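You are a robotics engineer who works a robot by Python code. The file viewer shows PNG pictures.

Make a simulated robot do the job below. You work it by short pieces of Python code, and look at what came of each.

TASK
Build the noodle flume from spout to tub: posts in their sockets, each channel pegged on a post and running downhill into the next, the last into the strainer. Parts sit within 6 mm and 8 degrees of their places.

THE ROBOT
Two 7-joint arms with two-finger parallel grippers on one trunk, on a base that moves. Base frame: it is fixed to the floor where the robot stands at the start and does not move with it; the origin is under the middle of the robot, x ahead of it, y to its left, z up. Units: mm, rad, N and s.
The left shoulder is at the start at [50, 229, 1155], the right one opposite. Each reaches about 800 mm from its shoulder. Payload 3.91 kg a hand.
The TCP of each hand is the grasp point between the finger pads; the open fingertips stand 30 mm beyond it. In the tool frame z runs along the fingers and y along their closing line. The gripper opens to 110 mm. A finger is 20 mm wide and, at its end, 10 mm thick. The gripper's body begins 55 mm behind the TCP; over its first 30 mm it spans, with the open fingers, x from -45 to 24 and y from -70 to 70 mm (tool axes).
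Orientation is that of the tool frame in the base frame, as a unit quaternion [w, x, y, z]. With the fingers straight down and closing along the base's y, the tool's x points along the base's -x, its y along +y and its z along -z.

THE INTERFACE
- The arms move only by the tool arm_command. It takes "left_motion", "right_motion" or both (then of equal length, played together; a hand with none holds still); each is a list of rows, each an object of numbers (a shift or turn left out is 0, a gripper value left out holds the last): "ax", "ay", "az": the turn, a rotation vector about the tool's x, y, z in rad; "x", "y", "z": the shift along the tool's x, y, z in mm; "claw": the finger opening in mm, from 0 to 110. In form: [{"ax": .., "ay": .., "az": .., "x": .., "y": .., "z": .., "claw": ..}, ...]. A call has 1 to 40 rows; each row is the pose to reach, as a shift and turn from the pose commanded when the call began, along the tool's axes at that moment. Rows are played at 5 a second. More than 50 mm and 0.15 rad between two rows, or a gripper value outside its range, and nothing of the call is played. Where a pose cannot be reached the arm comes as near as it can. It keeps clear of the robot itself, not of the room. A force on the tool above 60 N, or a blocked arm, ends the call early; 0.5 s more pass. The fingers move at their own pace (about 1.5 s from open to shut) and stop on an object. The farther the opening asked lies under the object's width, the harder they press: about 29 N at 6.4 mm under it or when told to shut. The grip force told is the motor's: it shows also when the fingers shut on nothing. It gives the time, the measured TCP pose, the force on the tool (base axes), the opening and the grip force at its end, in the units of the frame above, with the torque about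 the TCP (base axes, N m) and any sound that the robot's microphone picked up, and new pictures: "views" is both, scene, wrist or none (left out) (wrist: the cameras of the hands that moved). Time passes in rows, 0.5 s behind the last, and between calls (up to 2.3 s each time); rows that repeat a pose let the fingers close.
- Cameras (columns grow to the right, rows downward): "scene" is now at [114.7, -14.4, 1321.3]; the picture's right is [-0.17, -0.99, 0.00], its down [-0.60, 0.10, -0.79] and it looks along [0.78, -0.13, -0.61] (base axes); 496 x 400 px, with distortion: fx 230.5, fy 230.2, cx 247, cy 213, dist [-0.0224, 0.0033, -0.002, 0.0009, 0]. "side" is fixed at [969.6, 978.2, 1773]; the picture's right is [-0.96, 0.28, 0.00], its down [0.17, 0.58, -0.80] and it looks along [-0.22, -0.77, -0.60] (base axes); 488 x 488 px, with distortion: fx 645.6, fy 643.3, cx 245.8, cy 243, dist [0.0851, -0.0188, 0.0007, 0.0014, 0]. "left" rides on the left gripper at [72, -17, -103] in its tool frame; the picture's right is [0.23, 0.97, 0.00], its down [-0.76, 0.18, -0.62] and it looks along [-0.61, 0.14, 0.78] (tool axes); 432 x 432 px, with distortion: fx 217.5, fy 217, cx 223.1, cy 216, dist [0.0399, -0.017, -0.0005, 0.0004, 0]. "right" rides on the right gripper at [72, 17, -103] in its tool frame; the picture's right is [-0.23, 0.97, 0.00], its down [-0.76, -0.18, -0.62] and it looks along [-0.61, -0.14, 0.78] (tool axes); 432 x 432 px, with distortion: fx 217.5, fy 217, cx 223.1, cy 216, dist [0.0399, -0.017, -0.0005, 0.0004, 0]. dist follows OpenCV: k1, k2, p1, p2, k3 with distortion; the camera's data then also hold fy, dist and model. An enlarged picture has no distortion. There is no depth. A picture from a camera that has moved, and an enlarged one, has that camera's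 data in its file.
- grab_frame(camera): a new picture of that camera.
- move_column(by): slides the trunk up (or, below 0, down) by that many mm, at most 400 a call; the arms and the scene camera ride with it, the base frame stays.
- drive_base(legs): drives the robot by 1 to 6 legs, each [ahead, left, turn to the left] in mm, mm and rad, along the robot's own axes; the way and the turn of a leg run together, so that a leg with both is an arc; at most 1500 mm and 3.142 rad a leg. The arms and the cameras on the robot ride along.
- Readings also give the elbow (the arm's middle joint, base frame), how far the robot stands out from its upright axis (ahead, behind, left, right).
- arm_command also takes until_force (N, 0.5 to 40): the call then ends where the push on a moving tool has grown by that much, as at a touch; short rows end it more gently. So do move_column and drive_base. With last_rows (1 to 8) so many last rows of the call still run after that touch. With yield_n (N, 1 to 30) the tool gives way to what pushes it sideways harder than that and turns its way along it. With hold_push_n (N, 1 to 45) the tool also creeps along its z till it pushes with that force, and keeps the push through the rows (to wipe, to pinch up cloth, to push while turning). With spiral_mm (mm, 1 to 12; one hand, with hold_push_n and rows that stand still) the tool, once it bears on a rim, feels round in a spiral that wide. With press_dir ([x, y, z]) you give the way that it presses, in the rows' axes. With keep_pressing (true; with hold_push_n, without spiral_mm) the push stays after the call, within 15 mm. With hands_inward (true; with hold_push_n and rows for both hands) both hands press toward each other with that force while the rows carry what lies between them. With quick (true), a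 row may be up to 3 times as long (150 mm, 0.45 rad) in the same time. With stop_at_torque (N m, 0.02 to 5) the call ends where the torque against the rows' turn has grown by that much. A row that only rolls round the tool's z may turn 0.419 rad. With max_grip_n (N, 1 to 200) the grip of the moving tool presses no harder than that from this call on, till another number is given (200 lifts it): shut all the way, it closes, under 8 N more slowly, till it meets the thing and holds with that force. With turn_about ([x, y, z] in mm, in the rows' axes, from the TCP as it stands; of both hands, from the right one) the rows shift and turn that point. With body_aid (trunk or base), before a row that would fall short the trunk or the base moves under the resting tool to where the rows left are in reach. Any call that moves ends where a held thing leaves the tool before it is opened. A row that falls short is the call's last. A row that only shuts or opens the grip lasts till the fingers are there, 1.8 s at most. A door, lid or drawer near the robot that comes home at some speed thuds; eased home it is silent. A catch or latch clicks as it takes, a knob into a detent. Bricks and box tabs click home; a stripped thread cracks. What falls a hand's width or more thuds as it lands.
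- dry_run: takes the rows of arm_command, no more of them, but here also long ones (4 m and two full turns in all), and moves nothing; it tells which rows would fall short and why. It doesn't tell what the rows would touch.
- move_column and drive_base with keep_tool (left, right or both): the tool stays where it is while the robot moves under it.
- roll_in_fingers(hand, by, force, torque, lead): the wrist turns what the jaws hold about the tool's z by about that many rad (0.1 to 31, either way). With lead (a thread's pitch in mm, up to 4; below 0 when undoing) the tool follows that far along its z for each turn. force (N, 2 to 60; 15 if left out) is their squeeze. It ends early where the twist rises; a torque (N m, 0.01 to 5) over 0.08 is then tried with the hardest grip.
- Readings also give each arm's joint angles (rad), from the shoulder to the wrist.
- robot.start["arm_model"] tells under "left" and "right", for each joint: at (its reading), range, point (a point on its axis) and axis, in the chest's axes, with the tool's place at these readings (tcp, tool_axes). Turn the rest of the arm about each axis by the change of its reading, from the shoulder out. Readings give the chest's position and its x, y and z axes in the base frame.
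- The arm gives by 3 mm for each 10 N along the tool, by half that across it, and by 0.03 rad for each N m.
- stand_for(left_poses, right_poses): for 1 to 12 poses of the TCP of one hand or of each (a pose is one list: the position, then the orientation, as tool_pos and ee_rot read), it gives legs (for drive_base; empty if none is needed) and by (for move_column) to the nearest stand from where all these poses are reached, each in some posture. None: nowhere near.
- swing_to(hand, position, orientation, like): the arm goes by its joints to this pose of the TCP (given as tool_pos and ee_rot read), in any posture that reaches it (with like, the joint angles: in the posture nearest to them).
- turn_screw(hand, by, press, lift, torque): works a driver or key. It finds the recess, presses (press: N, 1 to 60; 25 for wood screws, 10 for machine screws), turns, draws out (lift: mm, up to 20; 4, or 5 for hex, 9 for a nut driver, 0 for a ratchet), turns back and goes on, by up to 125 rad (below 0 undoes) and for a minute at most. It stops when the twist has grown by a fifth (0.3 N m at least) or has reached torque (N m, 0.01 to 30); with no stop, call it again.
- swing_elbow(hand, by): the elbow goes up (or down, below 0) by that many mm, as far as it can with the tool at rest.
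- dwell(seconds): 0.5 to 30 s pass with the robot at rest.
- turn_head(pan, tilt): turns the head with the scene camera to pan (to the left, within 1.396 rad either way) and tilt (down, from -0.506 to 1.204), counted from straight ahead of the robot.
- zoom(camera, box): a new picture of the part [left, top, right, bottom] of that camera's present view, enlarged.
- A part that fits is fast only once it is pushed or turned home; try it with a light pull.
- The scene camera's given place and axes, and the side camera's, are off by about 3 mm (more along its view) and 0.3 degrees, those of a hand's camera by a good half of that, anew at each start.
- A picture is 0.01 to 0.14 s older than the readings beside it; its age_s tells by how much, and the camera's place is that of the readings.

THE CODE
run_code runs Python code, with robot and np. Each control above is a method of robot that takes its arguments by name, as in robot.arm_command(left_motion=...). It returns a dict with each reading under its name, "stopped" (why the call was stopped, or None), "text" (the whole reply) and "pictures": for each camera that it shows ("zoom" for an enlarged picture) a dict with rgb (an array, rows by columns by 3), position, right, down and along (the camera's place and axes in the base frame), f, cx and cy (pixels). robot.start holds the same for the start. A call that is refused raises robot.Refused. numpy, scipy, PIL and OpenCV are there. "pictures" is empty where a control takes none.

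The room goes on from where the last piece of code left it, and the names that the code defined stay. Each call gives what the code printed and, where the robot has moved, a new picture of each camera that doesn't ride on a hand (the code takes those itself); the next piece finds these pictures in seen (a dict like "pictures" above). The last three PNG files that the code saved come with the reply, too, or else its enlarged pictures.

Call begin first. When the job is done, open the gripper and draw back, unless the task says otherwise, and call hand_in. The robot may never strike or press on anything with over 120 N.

Request:
begin()

```text
The code runs in /workdir/runs/start0.
time: 0.0
left_tool_pos: [415.7, -3.9, 1241.7]
left_ee_rot: [0.0, 0.0, 1.0, 0.0]
left_ft_force: [-1.1, 0.1, -0.2]
left_moment: [-0.01, 0.01, 0.01]
left_opening: 110.1
left_gripper_force: 0.1
left_joint angles: [2.054, 0.133, -1.319, 1.269, -1.171, 1.986, -1.857]
left_elbow: [322.2, 251.7, 1303.1]
right_tool_pos: [384.5, -288.0, 1234.3]
right_ee_rot: [0.001, -0.001, 1.0, 0.0]
right_ft_force: [-0.4, -0.1, 0.0]
right_moment: [-0.02, 0.02, 0.01]
right_opening: 109.9
right_gripper_force: 0.0
right_joint angles: [-0.239, 2.402, 0.616, 1.698, -0.74, 1.663, -2.604]
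right_elbow: [122.5, -429.7, 1379.5]
trunk travel left (down, up): [-375.0, 128.0]
robot x, y, heading: [1.2, 2.8, 0.001]
stands out: [462.0, 295.0, 318.0, 504.0]
chest position: [0.1, 1.1, 1154.0]
chest axes: [[1.0, 0.0, 0.0], [0.0, 1.0, 0.0], [0.0, 0.0, 1.0]]
head pan, tilt: [-0.168, 0.654]
at 0 s; pictures: scene, side
```

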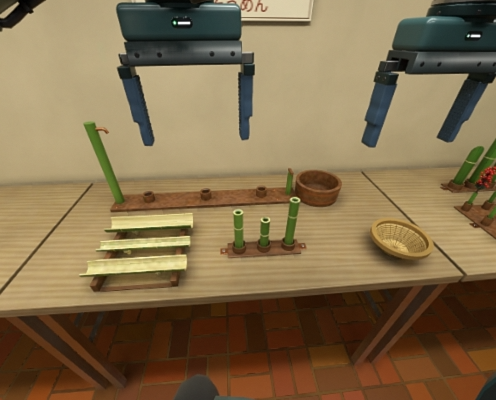

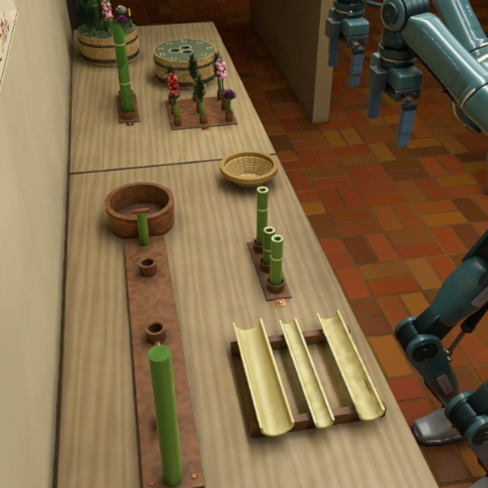

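```python
from PIL import Image
import json
print(robot.start.keys())
print(robot.start['arm_model'])
def save(p,name):
    Image.fromarray(np.asarray(p['rgb']).astype(np.uint8)).save(name)
z=robot.zoom(camera='scene',box=[70,110,230,300]); print({k:v for k,v in z['pictures']['zoom'].items() if k!='rgb'}, z['pictures']['zoom']['rgb'].shape); save(z['pictures']['zoom'],'a.png')
z=robot.zoom(camera='scene',box=[210,150,350,270]); save(z['pictures']['zoom'],'b.png')
z=robot.zoom(camera='side',box=[220,290,400,460]); save(z['pictures']['zoom'],'c.png')
print(z['text'])
```

```text
dict_keys(['stopped', 'text', 'time', 'left_tool_pos', 'left_ee_rot', 'left_ft_force', 'left_moment', 'left_opening', 'left_gripper_force', 'left_joint angles', 'left_elbow', 'right_tool_pos', 'right_ee_rot', 'right_ft_force', 'right_moment', 'right_opening', 'right_gripper_force', 'right_joint angles', 'right_elbow', 'trunk travel left (down, up)', 'robot x, y, heading', 'stands out', 'chest position', 'chest axes', 'head pan, tilt', 'pictures', 'arm_model'])
{'left': {'at': [2.05355, 0.13352, -1.31895, 1.26973, -1.17077, 1.98688, -1.85755], 'range': [[-1.15192, 2.96706], [-0.40143, 2.56563], [-2.56563, 2.56563], [0.03491, 2.51327], [-2.86234, 2.86234], [-2.00713, 2.00713], [-3.00197, 3.00197]], 'point': [[50.0, 164.6, 0.0], [50.0, 229.0, 0.0], [131.6, 241.4, 42.8], [322.1, 251.1, 148.2], [363.7, 175.1, 194.2], [416.5, -3.9, 276.7], [416.5, -3.9, 221.7]], 'axis': [[0.0, -1.0, 0.0], [-0.4642, 0.0, 0.8857], [-0.8778, -0.1331, -0.4601], [0.479, -0.2471, -0.8424], [-0.2589, 0.8772, -0.4045], [0.9591, 0.283, 0.0], [-0.0001, 0.0002, 1.0]], 'slides': [False, False, False, False, False, False, False], 'tcp': [416.5, -3.9, 86.7], 'tool_axes': [[-1.0, -0.0003, -0.0001], [-0.0003, 1.0, -0.0002], [0.0001, -0.0002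, -1.0]]}, 'right': {'at': [-0.23911, 2.40227, 0.6168, 1.69873, -0.7395, 1.66295, -2.60368], 'range': [[-1.15192, 2.96706], [-0.40143, 2.56563], [-2.56563, 2.56563], [0.03491, 2.51327], [-2.86234, 2.86234], [-2.00713, 2.00713], [-3.00197, 3.00197]], 'point': [[50.0, -164.6, 0.0], [50.0, -229.0, 0.0], [66.3, -291.7, 66.8], [122.0, -429.3, 226.3], [209.8, -392.7, 249.8], [384.3, -288.6, 268.7], [384.3, -288.6, 213.7]], 'axis': [[0.0, -1.0, 0.0], [-0.9715, 0.0, 0.2369], [0.175, -0.6738, 0.7179], [-0.4318, 0.6028, 0.671], [0.8553, 0.5099, 0.0923], [-0.5121, 0.8589, 0.0], [0.0003, 0.0001, -1.0]], 'slides': [False, False, False, False, False, False, False], 'tcp': [384.3, -288.6, 78.7], 'tool_axes': [[-1.0, 0.0002, -0.0003], [0.0002, 1.0, 0.0001], [0.0003, 0.0001, -1.0]]}}
{'position': array([ 114.7,  -14.4, 1321.3]), 'right': array([-0.166 , -0.9861,  0.    ]), 'down': array([-0.6004,  0.101 , -0.7933]), 'along': array([ 0.7823, -0.1317, -0.6088]), 'f': 469.8, 'cx': 449.0, 'cy': 212.6, 'age_s': 0.023} (394, 496, 3)
2.73 times; it has an f, cx and cy of its own
at 0 s; pictures: a.png, b.png, c.png
```

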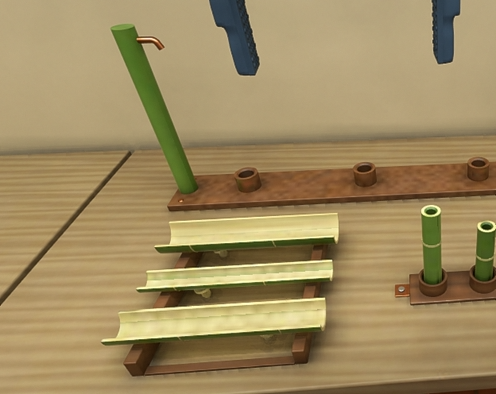

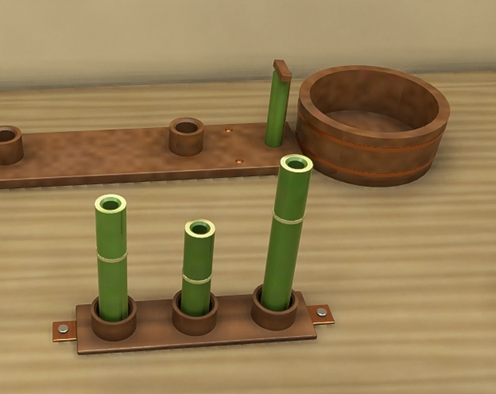

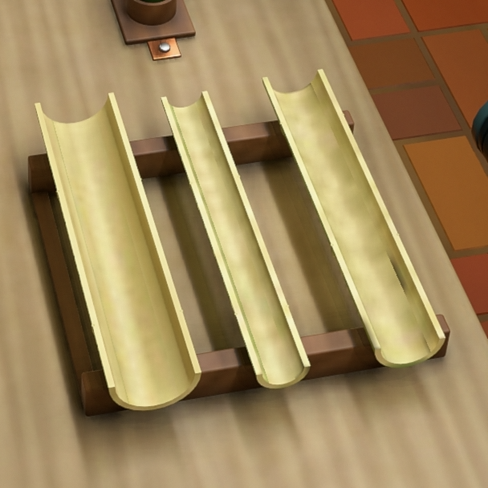

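```python
import cv2
from scipy.spatial.transform import Rotation as Rot
for k,v in robot.start['pictures'].items(): print(k,{a:b for a,b in v.items() if a!='rgb'})
def Z(cam,box,name):
    z=robot.zoom(camera=cam,box=box)['pictures']['zoom']; save(z,name); return z
z1=Z('scene',[75,205,205,300],'a.png')
z2=Z('side',[95,170,215,290],'b.png')
z3=Z('side',[205,140,325,320],'c.png')
```

```text
scene {'position': array([ 114.7,  -14.4, 1321.3]), 'right': array([-0.166 , -0.9861,  0.    ]), 'down': array([-0.6004,  0.101 , -0.7933]), 'along': array([ 0.7823, -0.1317, -0.6088]), 'f': 230.5, 'cx': 247.0, 'cy': 213.0, 'fy': 230.2, 'dist': array([-0.0224,  0.0033, -0.002 ,  0.0009,  0.    ]), 'model': 'radial', 'age_s': 0.023}
right {'position': array([ 311.9, -272.1, 1337.2]), 'right': array([ 0.2276,  0.9738, -0.    ]), 'down': array([ 0.7611, -0.1778,  0.6238]), 'along': array([ 0.6074, -0.142 , -0.7816]), 'f': 217.5, 'cx': 223.1, 'cy': 216.0, 'fy': 217.0, 'dist': array([ 0.0399, -0.017 , -0.0005,  0.0004,  0.    ]), 'model': 'radial', 'age_s': 0.045}
left {'position': array([ 344.3,  -19.6, 1345.7]), 'right': array([-2.273e-01,  9.738e-01, -1.000e-04]), 'down': array([0.7615, 0.1777, 0.6232]), 'along': array([ 0.6069,  0.1416, -0.7821]), 'f': 217.5, 'cx': 223.1, 'cy': 216.0, 'fy': 217.0, 'dist': array([ 0.0399, -0.017 , -0.0005,  0.0004,  0.    ]), 'model': 'radial', 'age_s': 0.046}
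side {'position': array([ 969.6,  978.2, 1773. ]), 'right': array([-0.9613,  0.2755,  0.    ]), 'down': array([ 0.1652,  0.5766, -0.8002]), 'along': array([-0.2204, -0.7692, -0.5998]), 'f': 645.6, 'cx': 245.8, 'cy': 243.0, 'fy': 643.3, 'dist': array([ 0.0851, -0.0188,  0.0007,  0.0014,  0.    ]), 'model': 'radial', 'age_s': 0.075}
at 0 s; pictures: a.png, b.png, c.png
```

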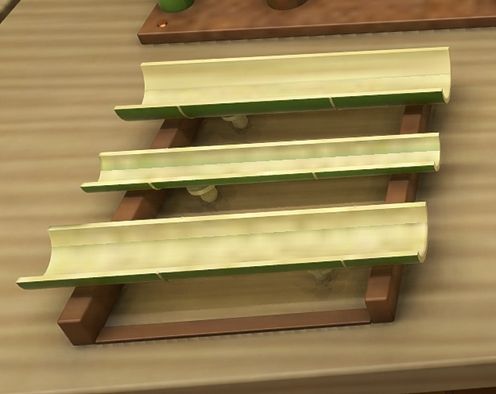

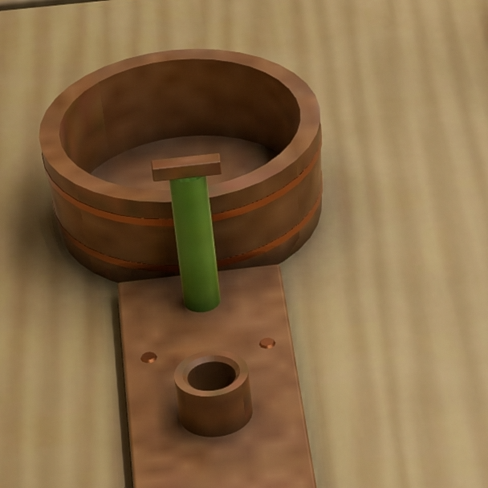

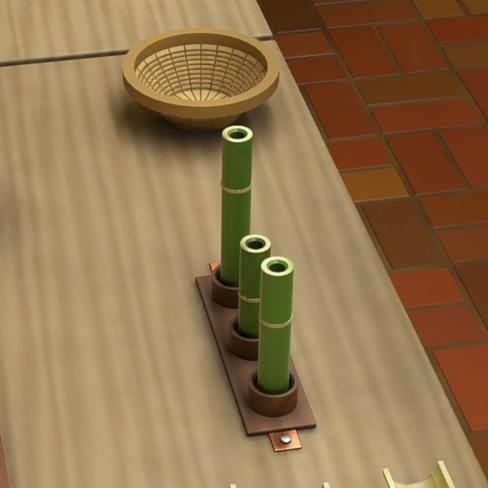

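```python
np.set_printoptions(precision=1,suppress=True,linewidth=160)
def Kd(p):
    K=np.array([[p['f'],0,p['cx']],[0,p.get('fy',p['f']),p['cy']],[0,0,1.]])
    d=np.array(p.get('dist',np.zeros(5)),float)
    return K,d
def Rc(p):
    R=np.array([p['right'],p['down'],p['along']],float)
    u,s,vt=np.linalg.svd(R); return u@vt
def ray(p,uv):
    K,d=Kd(p)
    n=cv2.undistortPoints(np.array([[uv]],float),K,d)[0,0]
    v=Rc(p).T@np.array([n[0],n[1],1.]); return np.array(p['position'],float),v/np.linalg.norm(v)
def proj(p,X):
    K,d=Kd(p); X=np.atleast_2d(np.array(X,float))
    Xc=(X-p['position'])@Rc(p).T
    uv,_=cv2.projectPoints(Xc,np.zeros(3),np.zeros(3),K,d); return uv[:,0,:]
def onz(p,uv,z):
    o,v=ray(p,uv); return o+v*(z-o[2])/v[2]
def tri(*obs):
    A=np.zeros((3,3));b=np.zeros(3);rs=[]
    for p,uv in obs:
        o,v=ray(p,uv);M=np.eye(3)-np.outer(v,v);A+=M;b+=M@o;rs.append((o,M))
    X=np.linalg.solve(A,b)
    return X,np.array([np.linalg.norm(M@(X-o)) for o,M in rs])
sb=Z('scene',[210,150,350,270],'a.png')
print('post1',tri((sb,(110.5,203)),(z3,(277,265))))
print('post2',tri((sb,(200,228.5)),(z3,(255,243))))
print('post3',tri((sb,(296,163)),(z3,(237,133))))
print('sock3',tri((sb,(186,125)),(z2,(212,375))))
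print('screw',tri((sb,(62.5,328)),(z3,(285,439))))
print('rest',tri((sb,(282,68)),(z2,(186,161))))
print('tub',tri((sb,(375,104)),(z2,(181,125))))
S=robot.start['pictures']
print('sock2',tri((S['scene'],(205.5,190.5)),(S['side'],(155,327))))
print('spout top',tri((S['scene'],(89.5,123.5)),(S['side'],(160,353))))
print('strainer',tri((S['scene'],(402,238)),(S['side'],(248.5,166))))
sc=Z('scene',[290,150,450,280],'b.png')
sd=Z('side',[110,300,230,488],'c.png')
```

```text
post1 (array([598.2, -72.4, 952.3]), array([0.9, 0.9]))
post2 (array([ 591.9, -147.1,  920.8]), array([1., 1.]))
post3 (array([ 585.9, -221.2,  983.1]), array([1., 1.]))
sock3 (array([ 867.6, -197.3,  850.3]), array([0.5, 0.5]))
screw (array([602.5, -24.9, 810.1]), array([0.8, 0.8]))
rest (array([ 858.3, -305.9,  922.4]), array([0.9, 0.9]))
tub (array([ 848.3, -425.3,  870.1]), array([1.5, 1.5]))
sock2 (array([885.8,  17.8, 850.7]), array([0.2, 0.2]))
spout top (array([ 911. ,  344.5, 1112.7]), array([0.8, 0.8]))
strainer (array([ 523.4, -549.4,  851.2]), array([1.6, 1.6]))
at 0 s; pictures: a.png, b.png, c.png
```

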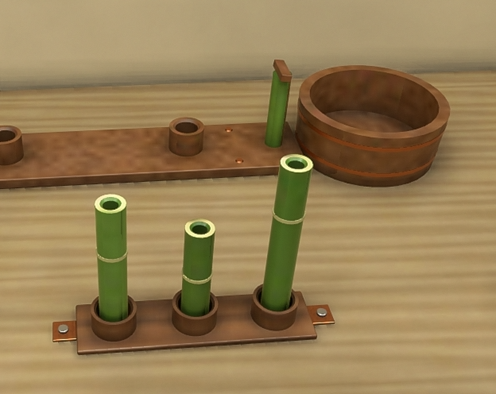

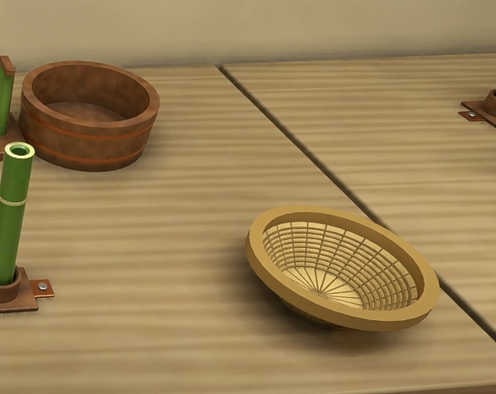

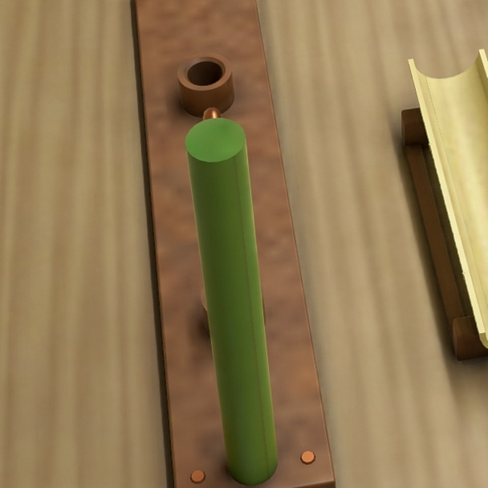

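```python
for uv in [(0,318),(250,294),(465,276)]: print(onz(S['scene'],uv,805))
for uv in [(420,478),(350,330),(280,165)]: print(onz(S['side'],uv,805))
print('wall', onz(S['side'],(55,470),805), onz(S['side'],(70,170),805))
print('sock1',onz(S['scene'],(148.5,193.5),850.5))
def G(cam,name=None):
    p=robot.grab_frame(camera=cam)['pictures'][cam]
    if name: save(p,name)
    return p
gl=G('left','a.png');gr=G('right','b.png')
```

```text
[472.5 513.5 805. ]
[444.4 -77.5 805. ]
[ 396.5 -668.   805. ]
[515.8 444.2 805. ]
[487.2  92.5 805. ]
[ 409.  -608.7  805. ]
wall [1098.4  262.   805. ] [1009.9 -748.5  805. ]
sock1 [900.9 231.8 850.5]
at 0 s; pictures: a.png, b.png
```

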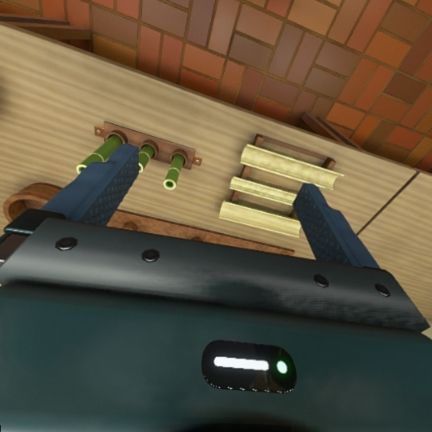

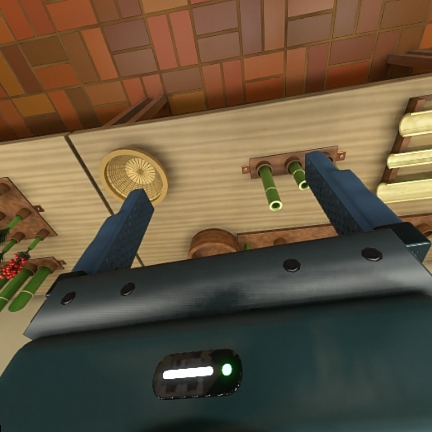

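```python
r=robot.turn_head(pan=0,tilt=1.2); print(r['text']); save(r['pictures']['scene'],'a.png')
print({k:v for k,v in r['pictures']['scene'].items() if k!='rgb'})
```

```text
time: 1.4
left_tool_pos: [415.7, -3.9, 1241.7]
left_ee_rot: [0.0, 0.0, 1.0, 0.0]
left_ft_force: [-0.1, 0.4, -0.6]
left_moment: [-0.01, -0.02, 0.01]
left_opening: 110.1
left_gripper_force: 0.1
left_joint angles: [2.054, 0.133, -1.319, 1.269, -1.171, 1.986, -1.857]
left_elbow: [322.2, 251.7, 1303.1]
right_tool_pos: [384.5, -288.0, 1234.3]
right_ee_rot: [0.001, -0.001, 1.0, 0.0]
right_ft_force: [0.2, 1.7, -0.5]
right_moment: [0.03, -0.01, -0.01]
right_opening: 109.9
right_gripper_force: 0.2
right_joint angles: [-0.239, 2.402, 0.616, 1.698, -0.74, 1.663, -2.604]
right_elbow: [122.5, -429.7, 1379.5]
trunk travel left (down, up): [-375.0, 128.0]
robot x, y, heading: [1.2, 2.8, 0.001]
stands out: [462.0, 295.0, 318.0, 504.0]
chest position: [0.1, 1.1, 1154.0]
chest axes: [[1.0, 0.0, 0.0], [0.0, 1.0, 0.0], [0.0, 0.0, 1.0]]
head pan, tilt: [0.002, 1.199]
{'position': array([  85.2,    0.1, 1281.5]), 'right': array([ 0., -1.,  0.]), 'down': array([-0.9, -0. , -0.4]), 'along': array([ 0.4,  0. , -0.9]), 'f': 230.5, 'cx': 247.0, 'cy': 213.0, 'fy': 230.2, 'dist': array([-0.,  0., -0.,  0.,  0.]), 'model': 'radial', 'age_s': 0.017}
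at 1 s; pictures: scene, side, a.png
```

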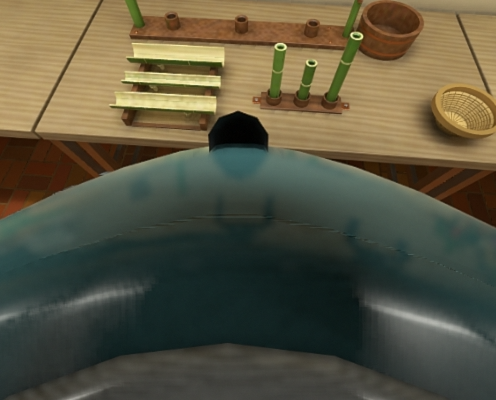

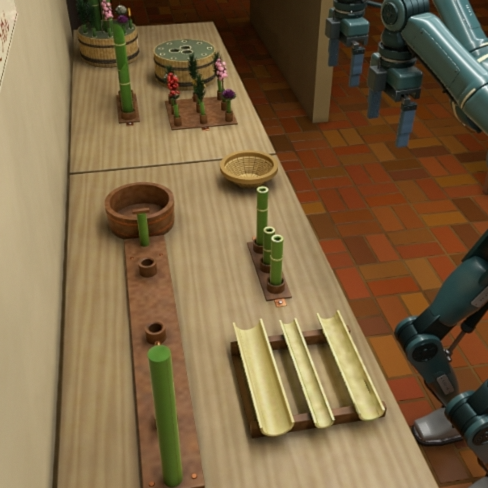

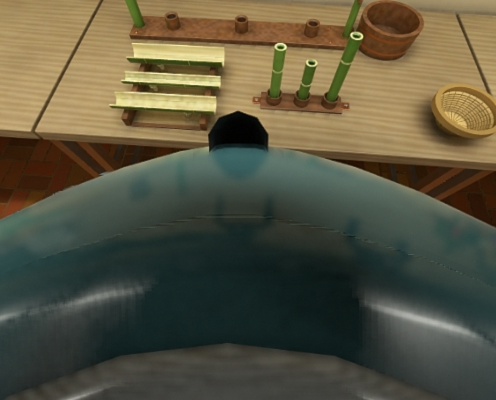

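```python
np.set_printoptions(precision=2,suppress=True,linewidth=160)
print('knee',tri((S['scene'],(200,380)),(S['side'],(400,330))))
def quat(R):
    q=Rot.from_matrix(R).as_quat(); return [float(q[3]),float(q[0]),float(q[1]),float(q[2])]
def mat(q): return Rot.from_quat([q[1],q[2],q[3],q[0]]).as_matrix()
R0=mat([0,0,1,0])
def Rz(a): return Rot.from_euler('z',a,degrees=True).as_matrix()
def Ry(a): return Rot.from_euler('y',a,degrees=True).as_matrix()
def Rx(a): return Rot.from_euler('x',a,degrees=True).as_matrix()
for yaw in (85,-95):
    for pos in ([895,160,1000],[880,-50,960],[862,-260,930]):
        for h in ('left','right'):
            r=robot.stand_for(**{h+'_poses':[pos+quat(Rz(yaw)@R0)]})
            print(yaw,pos,h,r['text'][:200].replace('\n',' '))
zc=Z('side',[220,290,400,460],'c.png')
pts={'A':[((141,63),(108,389)),((449,48),(37,104)),((114,108),(198,374)),((441,92),(111,95))],
'B':[((99,154),(258,374)),((438,133),(163,98)),((81,185),(307,367)),((435,164),(205,92))],
'C':[((48,229),(377,350)),((426,203),(265,79)),((17,279),(442,337)),((419,251),(321,70))]}
for k,v in pts.items():
    for a,b in v: print(k,tri((z1,a),(zc,b)))
```

```text
knee (array([318.74,  50.32, 710.66]), array([16.64, 16.64]))
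85 [895, 160, 1000] left legs: [[300.0, 0.0, 0.0], [0.0, 0.0, -0.262]] by: 0.0
85 [895, 160, 1000] right legs: [[300.0, 300.0, 0.0], [0.0, 0.0, 0.262]] by: 0.0
85 [880, -50, 960] left legs: [[225.0, -225.0, 0.0], [0.0, 0.0, -0.524]] by: 0.0
85 [880, -50, 960] right legs: [[300.0, 225.0, 0.0], [0.0, 0.0, 0.262]] by: 0.0
85 [862, -260, 930] left legs: [[225.0, -375.0, 0.0], [0.0, 0.0, -0.524]] by: 0.0
85 [862, -260, 930] right legs: [[225.0, 0.0, 0.0], [0.0, 0.0, 0.524]] by: 0.0
-95 [895, 160, 1000] left legs: [[300.0, 0.0, 0.0], [0.0, 0.0, -0.262]] by: 0.0
-95 [895, 160, 1000] right legs: [[300.0, 300.0, 0.0], [0.0, 0.0, 0.262]] by: 0.0
-95 [880, -50, 960] left legs: [[225.0, -225.0, 0.0], [0.0, 0.0, -0.524]] by: 0.0
-95 [880, -50, 960] right legs: [[300.0, 225.0, 0.0], [0.0, 0.0, 0.262]] by: 0.0
-95 [862, -260, 930] left legs: [[225.0, -375.0, 0.0], [0.0, 0.0, -0.524]] by: 0.0
-95 [862, -260, 930] right legs: [[225.0, 0.0, 0.0], [0.0, 0.0, 0.524]] by: 0.0
A (array([755.64, 321.58, 862.25]), array([1.52, 1.52]))
A (array([732.4 ,  62.21, 862.01]), array([0.42, 0.42]))
A (array([697.76, 325.85, 861.91]), array([1.37, 1.37]))
A (array([676.08,  67.38, 860.35]), array([1.19, 1.19]))
B (array([657.32, 328.32, 850.36]), array([1.66, 1.66]))
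B (array([636.49,  70.58, 850.53]), array([0.46, 0.46]))
B (array([625.07, 331.11, 849.68]), array([1.4, 1.4]))
B (array([603.33,  71.99, 849.2 ]), array([0.61, 0.61]))
C (array([578.51, 334.95, 855.02]), array([1.64, 1.64]))
C (array([557.5 ,  76.39, 855.34]), array([0.04, 0.04]))
C (array([534.56, 337.75, 856.51]), array([1.4, 1.4]))
C (array([513.26,  79.31, 856.07]), array([0.23, 0.23]))
at 1 s; pictures: scene, side, c.png
```

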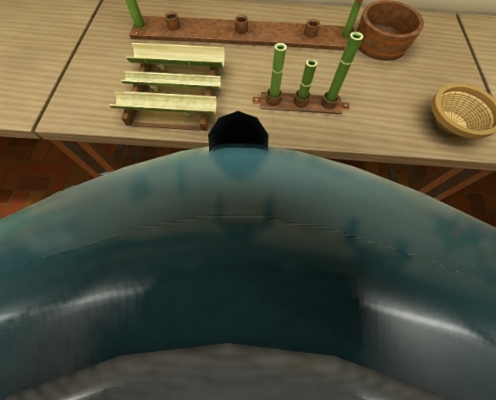

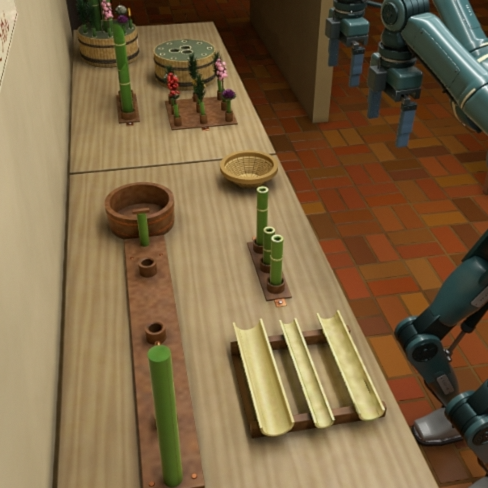

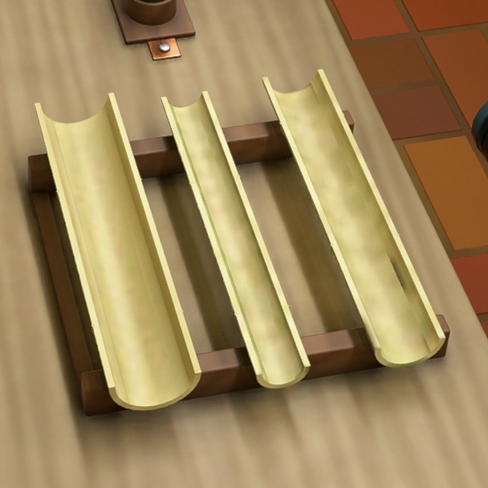

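```python
k1=Z('side',[330,220,488,488],'a.png')
r=robot.turn_head(pan=0,tilt=0.75); save(r['pictures']['scene'],'b.png')
k2=Z('scene',[0,200,496,400],'c.png')
print(r['text'])
```

```text
time: 2.7
left_tool_pos: [415.7, -3.9, 1241.7]
left_ee_rot: [0.0, 0.0, 1.0, 0.0]
left_ft_force: [-0.1, 0.0, 0.7]
left_moment: [-0.04, 0.01, 0.0]
left_opening: 110.1
left_gripper_force: 0.1
left_joint angles: [2.054, 0.133, -1.319, 1.269, -1.171, 1.986, -1.857]
left_elbow: [322.2, 251.7, 1303.1]
right_tool_pos: [384.5, -288.0, 1234.3]
right_ee_rot: [0.001, -0.001, 1.0, 0.0]
right_ft_force: [-0.6, 0.7, 0.6]
right_moment: [-0.03, 0.01, 0.02]
right_opening: 109.9
right_gripper_force: 0.0
right_joint angles: [-0.239, 2.402, 0.616, 1.698, -0.74, 1.663, -2.604]
right_elbow: [122.5, -429.7, 1379.5]
trunk travel left (down, up): [-375.0, 128.0]
robot x, y, heading: [1.2, 2.8, 0.001]
stands out: [462.0, 295.0, 318.0, 504.0]
chest position: [0.1, 1.1, 1154.0]
chest axes: [[1.0, 0.0, 0.0], [0.0, 1.0, 0.0], [0.0, 0.0, 1.0]]
head pan, tilt: [0.002, 0.75]
at 3 s; pictures: scene, side, a.png, b.png, c.png
```

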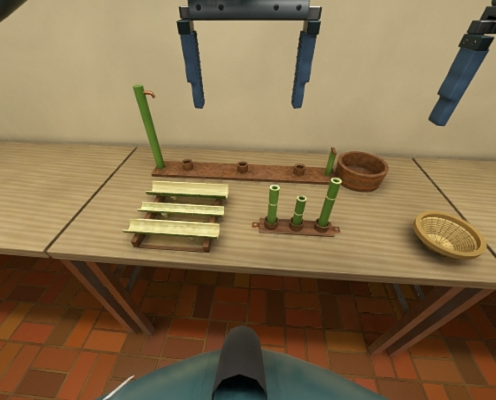

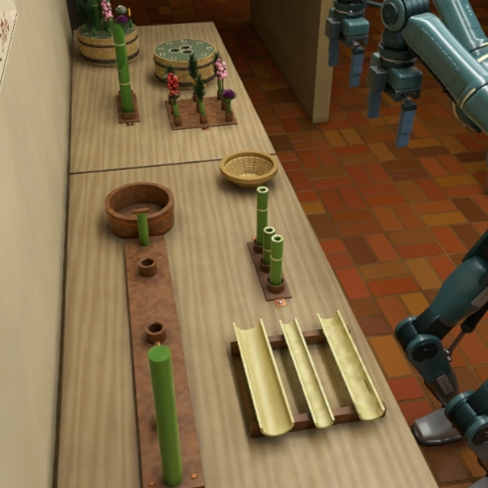

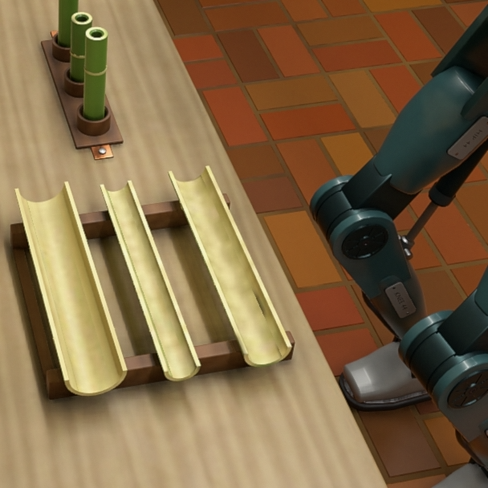

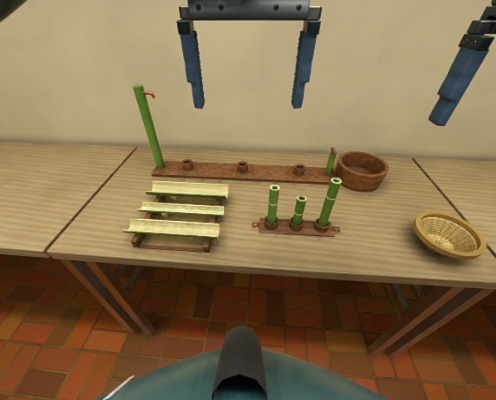

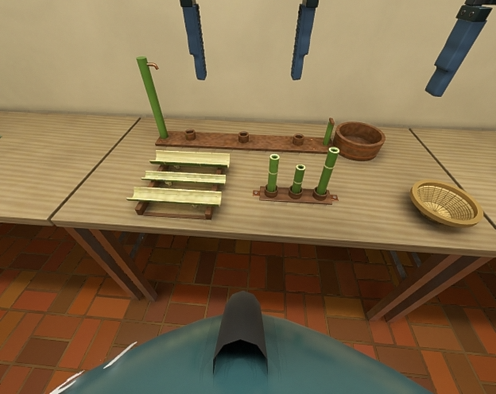

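```python
st={}
def upd(r):
    for k,v in r.items():
        if k not in ('pictures','text'): st[k]=v
    return r
upd(r)
def pose(h): return np.array(st[h+'_tool_pos'],float), mat(st[h+'_ee_rot'])
def brief(r,h):
    p,R=pose(h)
    print(f"t={r.get('time')} stop={r['stopped']} {h} p={p} F={np.array(r[h+'_ft_force'])} M={np.array(r[h+'_moment'])} open={r[h+'_opening']} gf={r[h+'_gripper_force']} q={np.array(r[h+'_joint angles'])} elbow={np.array(r[h+'_elbow'])} chest={np.array(r['chest position'])}")
    known=('time:','left_','right_','trunk travel','robot x','stands out','chest ','head pan')
    for l in r['text'].split('\n'):
        if not l.startswith(known): print('   >',l)
def mkrow(p0,R0_,p,R,claw=None):
    d=R0_.T@(np.array(p)-p0); a=Rot.from_matrix(R0_.T@R).as_rotvec()
    row=dict(x=float(d[0]),y=float(d[1]),z=float(d[2]),ax=float(a[0]),ay=float(a[1]),az=float(a[2]))
    if claw is not None: row['claw']=float(claw)
    return row
def path(h,wps,step=35,astep=0.11,claw=None,start=None):
    p0,Ra=pose(h) if start is None else start; rows=[]; pc,Rc_=p0,Ra
    for p,R in wps:
        p=np.array(pc if p is None else p,float); R=Rc_ if R is None else R
        rv=Rot.from_matrix(Rc_.T@R).as_rotvec()
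        n=max(1,int(np.ceil(max(np.linalg.norm(p-pc)/step,np.linalg.norm(rv)/astep))))
        for i in range(1,n+1):
            t=i/n
            rows.append(mkrow(p0,Ra,pc+(p-pc)*t,Rc_@Rot.from_rotvec(rv*t).as_matrix(),claw))
        pc,Rc_=p,R
    return rows
def dry(h,wps,**k):
    rows=path(h,wps,**k); r=robot.dry_run(**{h+'_motion':rows}); print(len(rows),'rows:',r['text']); return r
def go(h,wps,step=35,astep=0.11,claw=None,hold=0,quiet=False,**kw):
    rows=path(h,wps,step,astep,claw); rows+= [rows[-1]]*hold
    assert len(rows)<=40,len(rows)
    r=upd(robot.arm_command(**{h+'_motion':rows},**kw))
    if not quiet: brief(r,h)
    return r
AM=robot.start['arm_model']
def fk(h,q):
    m=AM[h]; R=np.eye(3); t=np.zeros(3); pts=[]
    for i in range(7):
        a=np.array(m['axis'][i]); a/=np.linalg.norm(a); c=np.array(m['point'][i])
        pts.append(R@c+t)
        Ri=Rot.from_rotvec(a*(q[i]-m['at'][i])).as_matrix()
        t=t+R@(c-Ri@c); R=R@Ri
    return R@np.array(m['tcp'])+t, R@np.array(m['tool_axes']).T, np.array(pts)
from scipy.optimize import least_squares
def chest():
    hd=st['robot x, y, heading'][2]
    return np.array(st['chest position'],float), Rz(np.degrees(hd))
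def ik(h,p,R,q0=None,ch=None,w=0.02):
    cp,cR=chest() if ch is None else ch
    pl=cR.T@(np.array(p,float)-cp); Rl=cR.T@R
    rg=np.array(AM[h]['range']); q0=np.array(st[h+'_joint angles'] if q0 is None else q0,float)
    q0=np.clip(q0,rg[:,0]+0.04,rg[:,1]-0.04)
    def f(q):
        a,b,_=fk(h,q); return np.r_[(a-pl)/100,Rot.from_matrix(b.T@Rl).as_rotvec()*2,w*(q-q0)]
    s=least_squares(f,q0,bounds=(rg[:,0]+0.03,rg[:,1]-0.03))
    a,b,pts=fk(h,s.x)
    return s.x,np.linalg.norm(a-pl),np.degrees(np.linalg.norm(Rot.from_matrix(b.T@Rl).as_rotvec())),(cR@pts[3]+cp)
for h in ('left','right'):
    a,b,pts=fk(h,st[h+'_joint angles']); print(a,np.linalg.norm(pts[3]-pts[1]),np.linalg.norm(pts[5]-pts[3]))
YAW=-4.82
dry('left',[([400,330,1150],Rz(-90)@R0)])
dry('left',[([400,330,1150],Rz(90)@R0)])
for y in (-90,0,90): print(ik('left',[400,330,1150],Rz(y)@R0))
```

```text
[416.59  -4.2   86.87] 310.6284918315547 300.74675424038827
[ 384.47 -288.99   78.71] 310.6698895849819 300.6585076860254
15 rows: left hand would fall short: row 10, 11, 12, 13, 14, 15 (row 10: joint 6, 7 at its end (1 is at the shoulder); short by 17.0 mm and 0.07 rad; another posture of the arm reaches the last pose; with body_aid the robot looks for a place from which the rows are in reach)
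15 rows: every row is in reach
(array([ 1.83,  1.04, -1.24,  2.16, -1.28,  1.98, -2.97]), np.float64(96.3447604154036), np.float64(33.90927219917022), array([ 215.33,  488.05, 1204.99]))
(array([ 1.98,  1.13, -1.47,  1.81, -1.27,  1.98, -2.39]), np.float64(0.020144660002096217), np.float64(0.004193811234310009), array([ 186.83,  501.99, 1215.95]))
(array([ 1.99,  1.13, -1.48,  1.81, -1.27,  1.97, -0.82]), np.float64(0.027211455175822328), np.float64(0.007887998521704114), array([ 186.42,  502.02, 1216.68]))
at 3 s; pictures: scene, side
```

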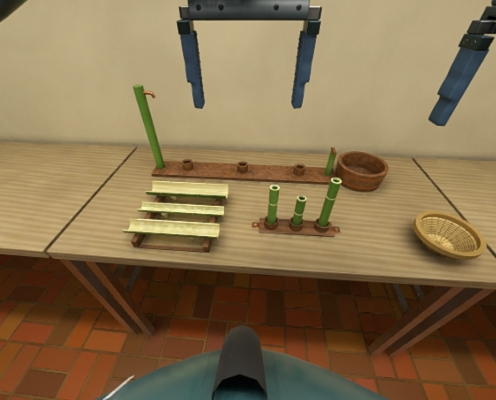

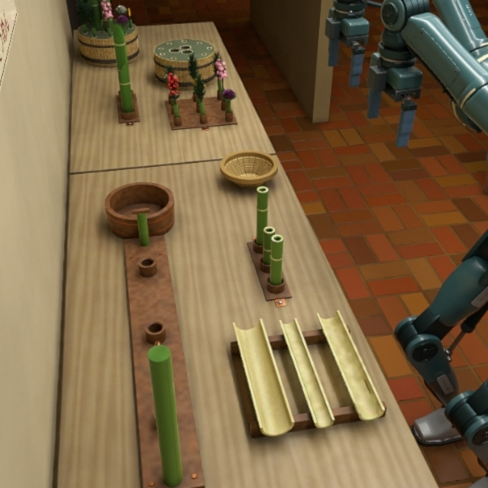

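```python
r=upd(robot.drive_base(legs=[[170,0,0],[0,0,np.radians(YAW)]])); print(r['text'])
k1=Z('side',[250,100,488,488],'a.png')
```

```text
time: 5.0
left_tool_pos: [583.8, -38.6, 1241.7]
left_ee_rot: [0.001, 0.042, 0.999, 0.0]
left_ft_force: [0.0, 0.0, 0.8]
left_moment: [-0.02, 0.01, 0.01]
left_opening: 110.1
left_gripper_force: 0.1
left_joint angles: [2.054, 0.133, -1.319, 1.269, -1.171, 1.986, -1.857]
left_elbow: [513.9, 224.3, 1305.3]
right_tool_pos: [528.0, -319.1, 1233.1]
right_ee_rot: [0.0, 0.042, 0.999, 0.0]
right_ft_force: [0.4, 0.6, 0.2]
right_moment: [-0.02, 0.02, 0.0]
right_opening: 109.9
right_gripper_force: 0.0
right_joint angles: [-0.239, 2.402, 0.616, 1.698, -0.74, 1.663, -2.604]
right_elbow: [254.0, -436.9, 1379.9]
trunk travel left (down, up): [-375.0, 128.0]
robot x, y, heading: [165.2, -0.7, -0.084]
stands out: [461.0, 295.0, 318.0, 504.0]
chest position: [169.9, 0.5, 1155.0]
chest axes: [[0.9965, -0.0834, 0.0001], [0.0834, 0.9965, 0.0001], [-0.0001, -0.0001, 1.0]]
head pan, tilt: [0.002, 0.75]
at 5 s; pictures: scene, side, a.png
```

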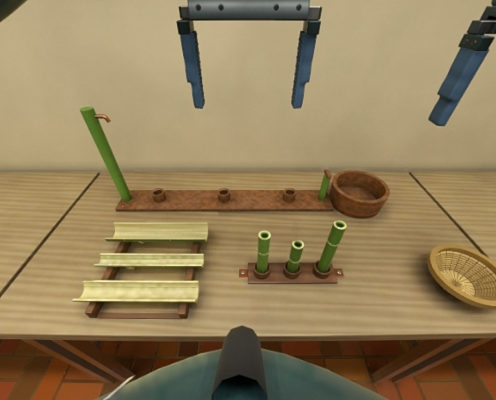

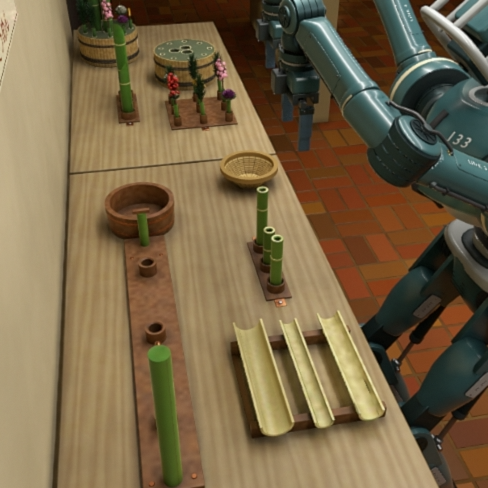

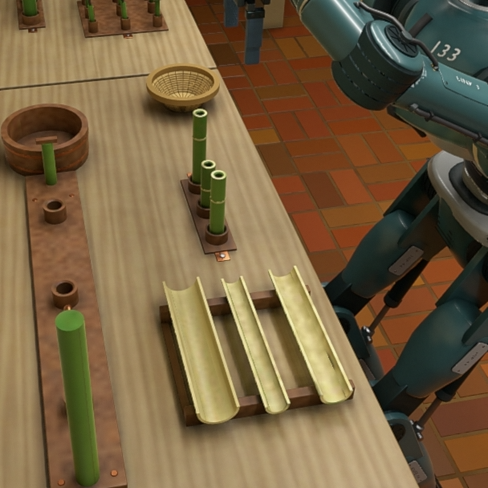

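```python
def ony(p,uv,y):
    o,v=ray(p,uv); return o+v*(y-o[1])/v[1]
sd=seen['side']; sc=seen['scene']
print('pelvis',ony(sd,(443,232),0))
for uv in [(400,375),(412,345),(438,318),(452,290)]: print('left thigh',ony(sd,uv,110))
for uv in [(378,318),(388,292),(415,262),(425,250)]: print('right thigh',ony(sd,uv,-110))
print('knee at start',ony(S['side'],(396,335),-110))
e1=Z('scene',[150,280,330,380],'a.png')
for uv in [(100,334),(400,334),(100,341)]: print(onz(sc,uv,803))
```

```text
pelvis [246.41   0.   948.71]
left thigh [356.71 110.   644.97]
left thigh [341.96 110.   737.44]
left thigh [292.34 110.   805.99]
left thigh [274.94 110.   881.49]
right thigh [ 301.13 -110.    606.88]
right thigh [ 285.01 -110.    692.67]
right thigh [ 224.85 -110.    776.54]
right thigh [ 203.89 -110.    809.48]
knee at start [ 238.64 -110.    528.39]
[479.44 284.04 803.  ]
[ 428.21 -342.55  803.  ]
[465.37 278.96 803.  ]
at 5 s; pictures: a.png
```

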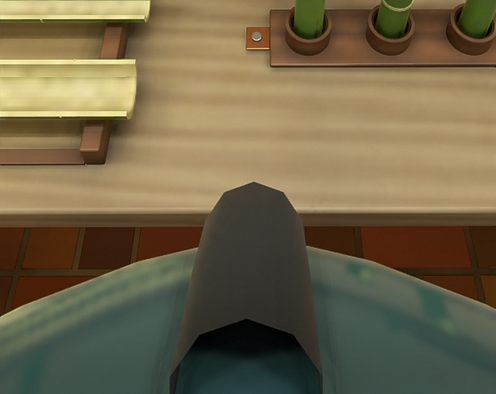

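```python
s2=Z('scene',[235,205,355,300],'a.png')
print(proj(s2,[[598.2,-72.4,952.3],[591.9,-147.1,920.8],[585.9,-221.2,983.1],[602.5,-24.9,810.1]]))
s3=Z('scene',[65,205,225,325],'b.png')
s4=Z('scene',[70,95,200,215],'c.png')
```

```text
[[122.03 121.12]
 [260.07 160.9 ]
 [432.34  78.88]
 [ 31.86 275.91]]
at 5 s; pictures: a.png, b.png, c.png
```

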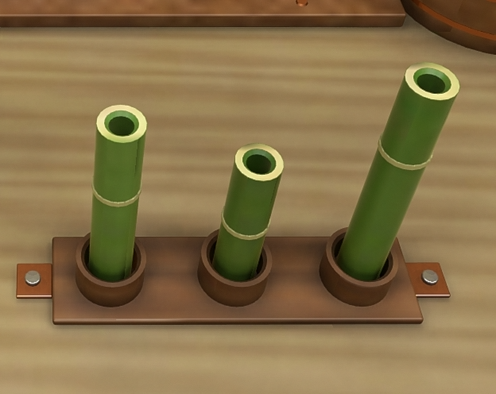

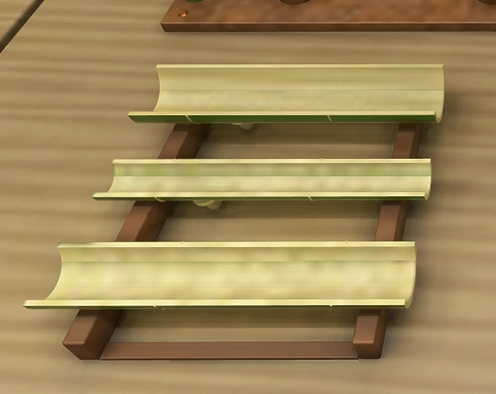

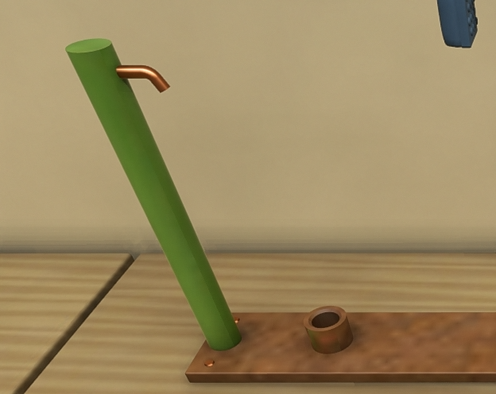

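```python
r=upd(robot.move_column(by=50)); brief(r,'left')
r=upd(robot.drive_base(legs=[[95,-40,0]])); brief(r,'left'); print(r['robot x, y, heading'],r['stands out'])
RT=Rz(YAW)@R0
dry('right',[([560,-520,1150],RT)])
dry('left',[([586,-221,1120],RT),([586,-221,958],RT),([586,-221,1100],RT),([901,232,1100],RT),([901,232,960],RT)],step=45)
```

```text
t=6.2 stop=None left p=[ 584.4  -38.7 1290.4] F=[0.4 0.1 0.2] M=[-0.01  0.   -0.03] open=110.1 gf=0.0 q=[ 2.05  0.13 -1.32  1.26 -1.17  1.99 -1.86] elbow=[ 510.8  225.9 1351.1] chest=[ 171.1    0.1 1203.7]
t=7.9 stop=None left p=[ 674.2  -84.9 1291.3] F=[ 0.2 -0.1  0.7] M=[-0.02 -0.02  0.01] open=110.1 gf=0.1 q=[ 2.06  0.13 -1.32  1.26 -1.17  1.99 -1.86] elbow=[ 602.5  172.1 1350. ] chest=[ 260.7  -46.5 1203.4]
[259.5, -43.4, -0.082] [461.0, 295.0, 318.0, 503.0]
7 rows: every row is in reach
31 rows: every row is in reach
at 8 s; pictures: scene, side
```

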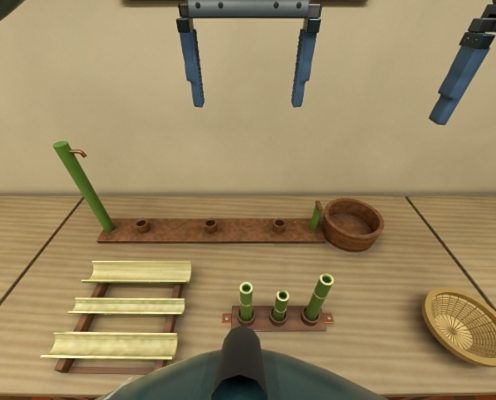

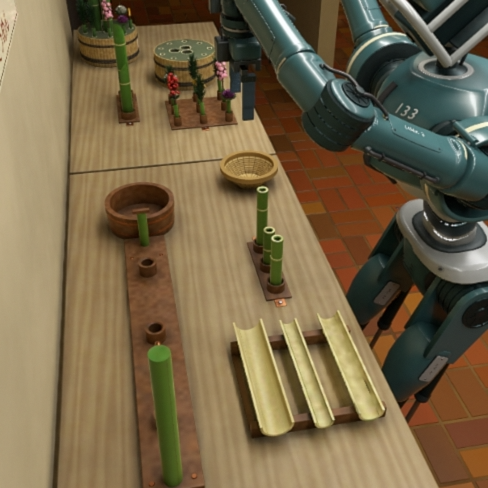

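```python
sock_sc=[Z('scene',[125,205,165,245],'x.png'),Z('scene',[190,205,230,245],'x.png'),Z('scene',[260,205,300,245],'x.png')]
go('right',[([560,-545,1080],RT)])
rs1=G('right','a.png')
go('left',[([880,180,1150],RT),([895,200,1000],RT)])
l1=G('left','b.png')
print(proj(l1,[[901,232,850.5],[885.8,17.8,850.5]]))
```

```text
t=9.9 stop=None right p=[ 559.6 -545.4 1080.7] F=[-0.3  1.   0.2] M=[-0.01 -0.04 -0.03] open=109.9 gf=0.2 q=[ 0.01  1.4   0.35  1.91 -1.62  1.96 -2.84] elbow=[ 285.6 -588.  1158.8] chest=[ 259.   -47.3 1205.7]
   > right joints allow a turn about the tool's z of: [5.76, -0.175]
t=13.5 stop=None left p=[ 895.2  199.5 1000.4] F=[-0.5 -0.9  0.5] M=[-0.04 -0.02  0.  ] open=110.1 gf=0.0 q=[ 1.64  0.56 -1.8   0.9  -1.4   1.46 -2.81] elbow=[ 615.2  300.2 1221.9] chest=[ 259.9  -46.8 1203. ]
   > left joints allow a turn about the tool's z of: [0.175, -5.76]
[[250.51 134.83]
 [ 43.69  86.74]]
at 13 s; pictures: scene, side, x.png, a.png, b.png
```

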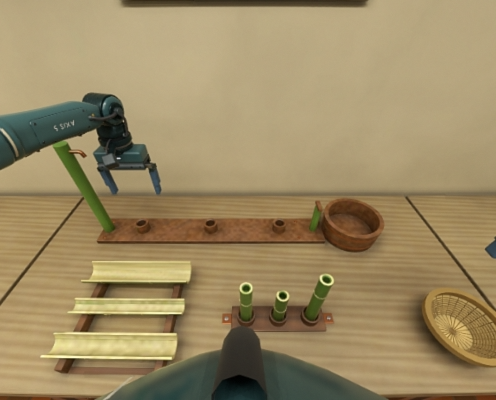

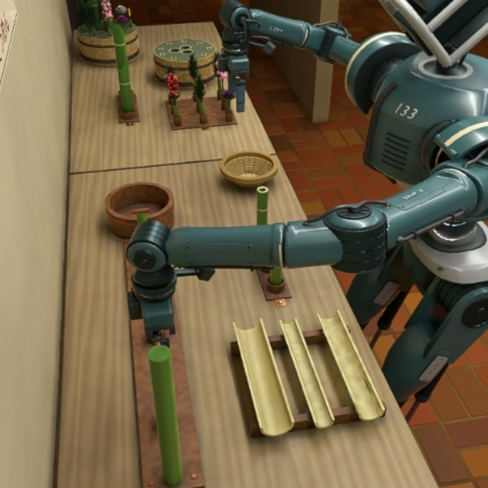

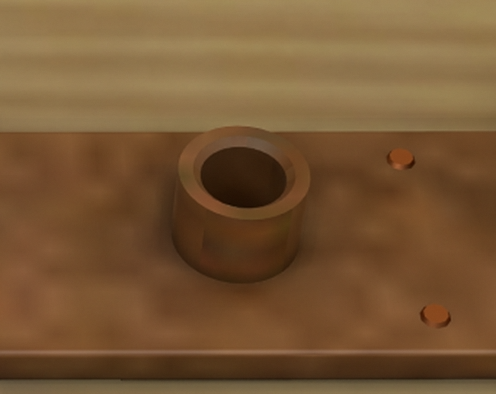

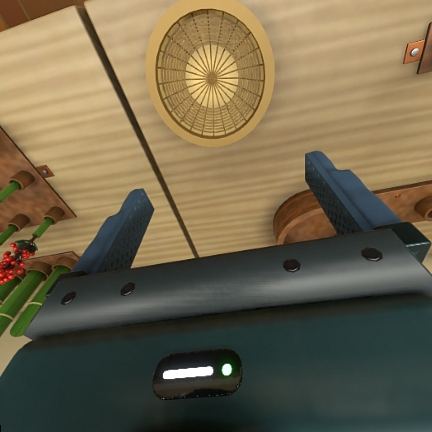

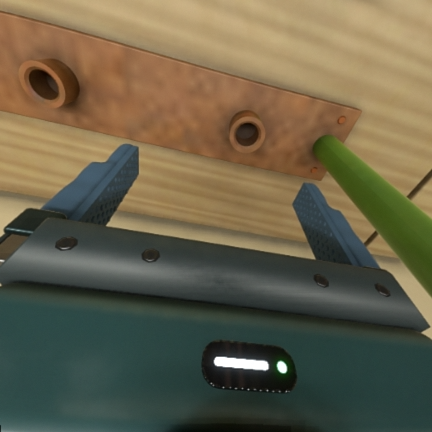

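```python
views=[]
def Zat(cam,X,half,base=None):
    p=base if base is not None else G(cam)
    uv=proj(p,X)[0]; H,W=p['rgb'].shape[:2]
    if not(8<uv[0]<W-8 and 8<uv[1]<H-8): return None
    u=np.clip(uv[0],half,W-half); v=np.clip(uv[1],half,H-half)
    return robot.zoom(camera=cam,box=[int(u-half),int(v-half),int(u+half),int(v+half)])['pictures']['zoom']
S1=np.array([901,230,850.5]);S2=np.array([885.8,17.8,850.5]);S3=np.array([867.6,-197.3,850.5])
def snap(h,targets,half=40):
    p=G(h)
    for nm,X in targets.items():
        z=Zat(h,X,half,p)
        if z is not None: views.append(dict(h=h,nm=nm,pic=z,pose=pose(h)))
T12={'S1':S1,'S2':S2}
snap('left',T12)
go('left',[([860,40,980],RT)],hold=2); snap('left',T12)
go('left',[([860,60,980],Rz(90)@RT)],hold=2); snap('left',T12)
go('left',[([850,90,980],Rz(180)@RT)],hold=2); snap('left',T12)
go('left',[([850,50,980],Rz(270)@RT)],hold=2); snap('left',T12)
def tile(ims,name,n=3,sz=None):
    ims=[np.asarray(i).astype(np.uint8) for i in ims]
    if sz: ims=[cv2.resize(i,None,fx=sz,fy=sz,interpolation=cv2.INTER_AREA) for i in ims]
    h=max(i.shape[0] for i in ims); w=max(i.shape[1] for i in ims)
    rows=(len(ims)+n-1)//n; T=np.zeros((rows*h,min(n,len(ims))*w,3),np.uint8)
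    for k,i in enumerate(ims): T[(k//n)*h:(k//n)*h+i.shape[0],(k%n)*w:(k%n)*w+i.shape[1]]=i
    Image.fromarray(T).save(name)
print([(v['nm']) for v in views])
tile([v['pic']['rgb'] for v in views],'a.png',3)
```

```text
t=15.2 stop=None left p=[858.7  40.4 979.5] F=[ 0.5  0.1 -0.3] M=[-0.01  0.    0.03] open=110.1 gf=0.2 q=[ 1.61  0.34 -1.78  1.05 -1.44  1.42 -2.44] elbow=[ 635.3  234.9 1211. ] chest=[ 259.9  -46.8 1202.9]
   > left joints allow a turn about the tool's z of: [0.524, -5.585]
t=18.7 stop=None left p=[860.5  59.8 980.6] F=[-0.3 -0.4 -0.3] M=[-0.02 -0.01 -0.01] open=110.1 gf=0.0 q=[ 1.67  0.37 -1.86  1.07 -1.36  1.39 -0.9 ] elbow=[ 629.9  246.2 1222.2] chest=[ 259.9  -46.7 1197.7]
   > left joints allow a turn about the tool's z of: [2.094, -4.014]
t=22.3 stop=None left p=[850.5  90.1 979.7] F=[-0.1 -0.6 -0.3] M=[ 0.   -0.01 -0.01] open=110.1 gf=0.1 q=[ 1.73  0.46 -1.96  1.18 -1.31  1.34  0.66] elbow=[ 622.2  274.6 1233.9] chest=[ 259.9  -46.6 1197.4]
   > left joints allow a turn about the tool's z of: [3.665, -2.443]
t=25.7 stop=None left p=[851.   50.7 979.3] F=[ 0.5 -0.8 -0.6] M=[0.04 0.03 0.01] open=110.1 gf=0.0 q=[ 1.77  0.34 -2.05  1.13 -1.21  1.28  2.26] elbow=[ 631.9  239.4 1246.7] chest=[ 260.5  -46.  1198.7]
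   > left joints allow a turn about the tool's z of: [5.236, -0.873]
['S1', 'S2', 'S1', 'S2', 'S1', 'S2', 'S1', 'S2', 'S2']
at 26 s; pictures: scene, side, a.png
```

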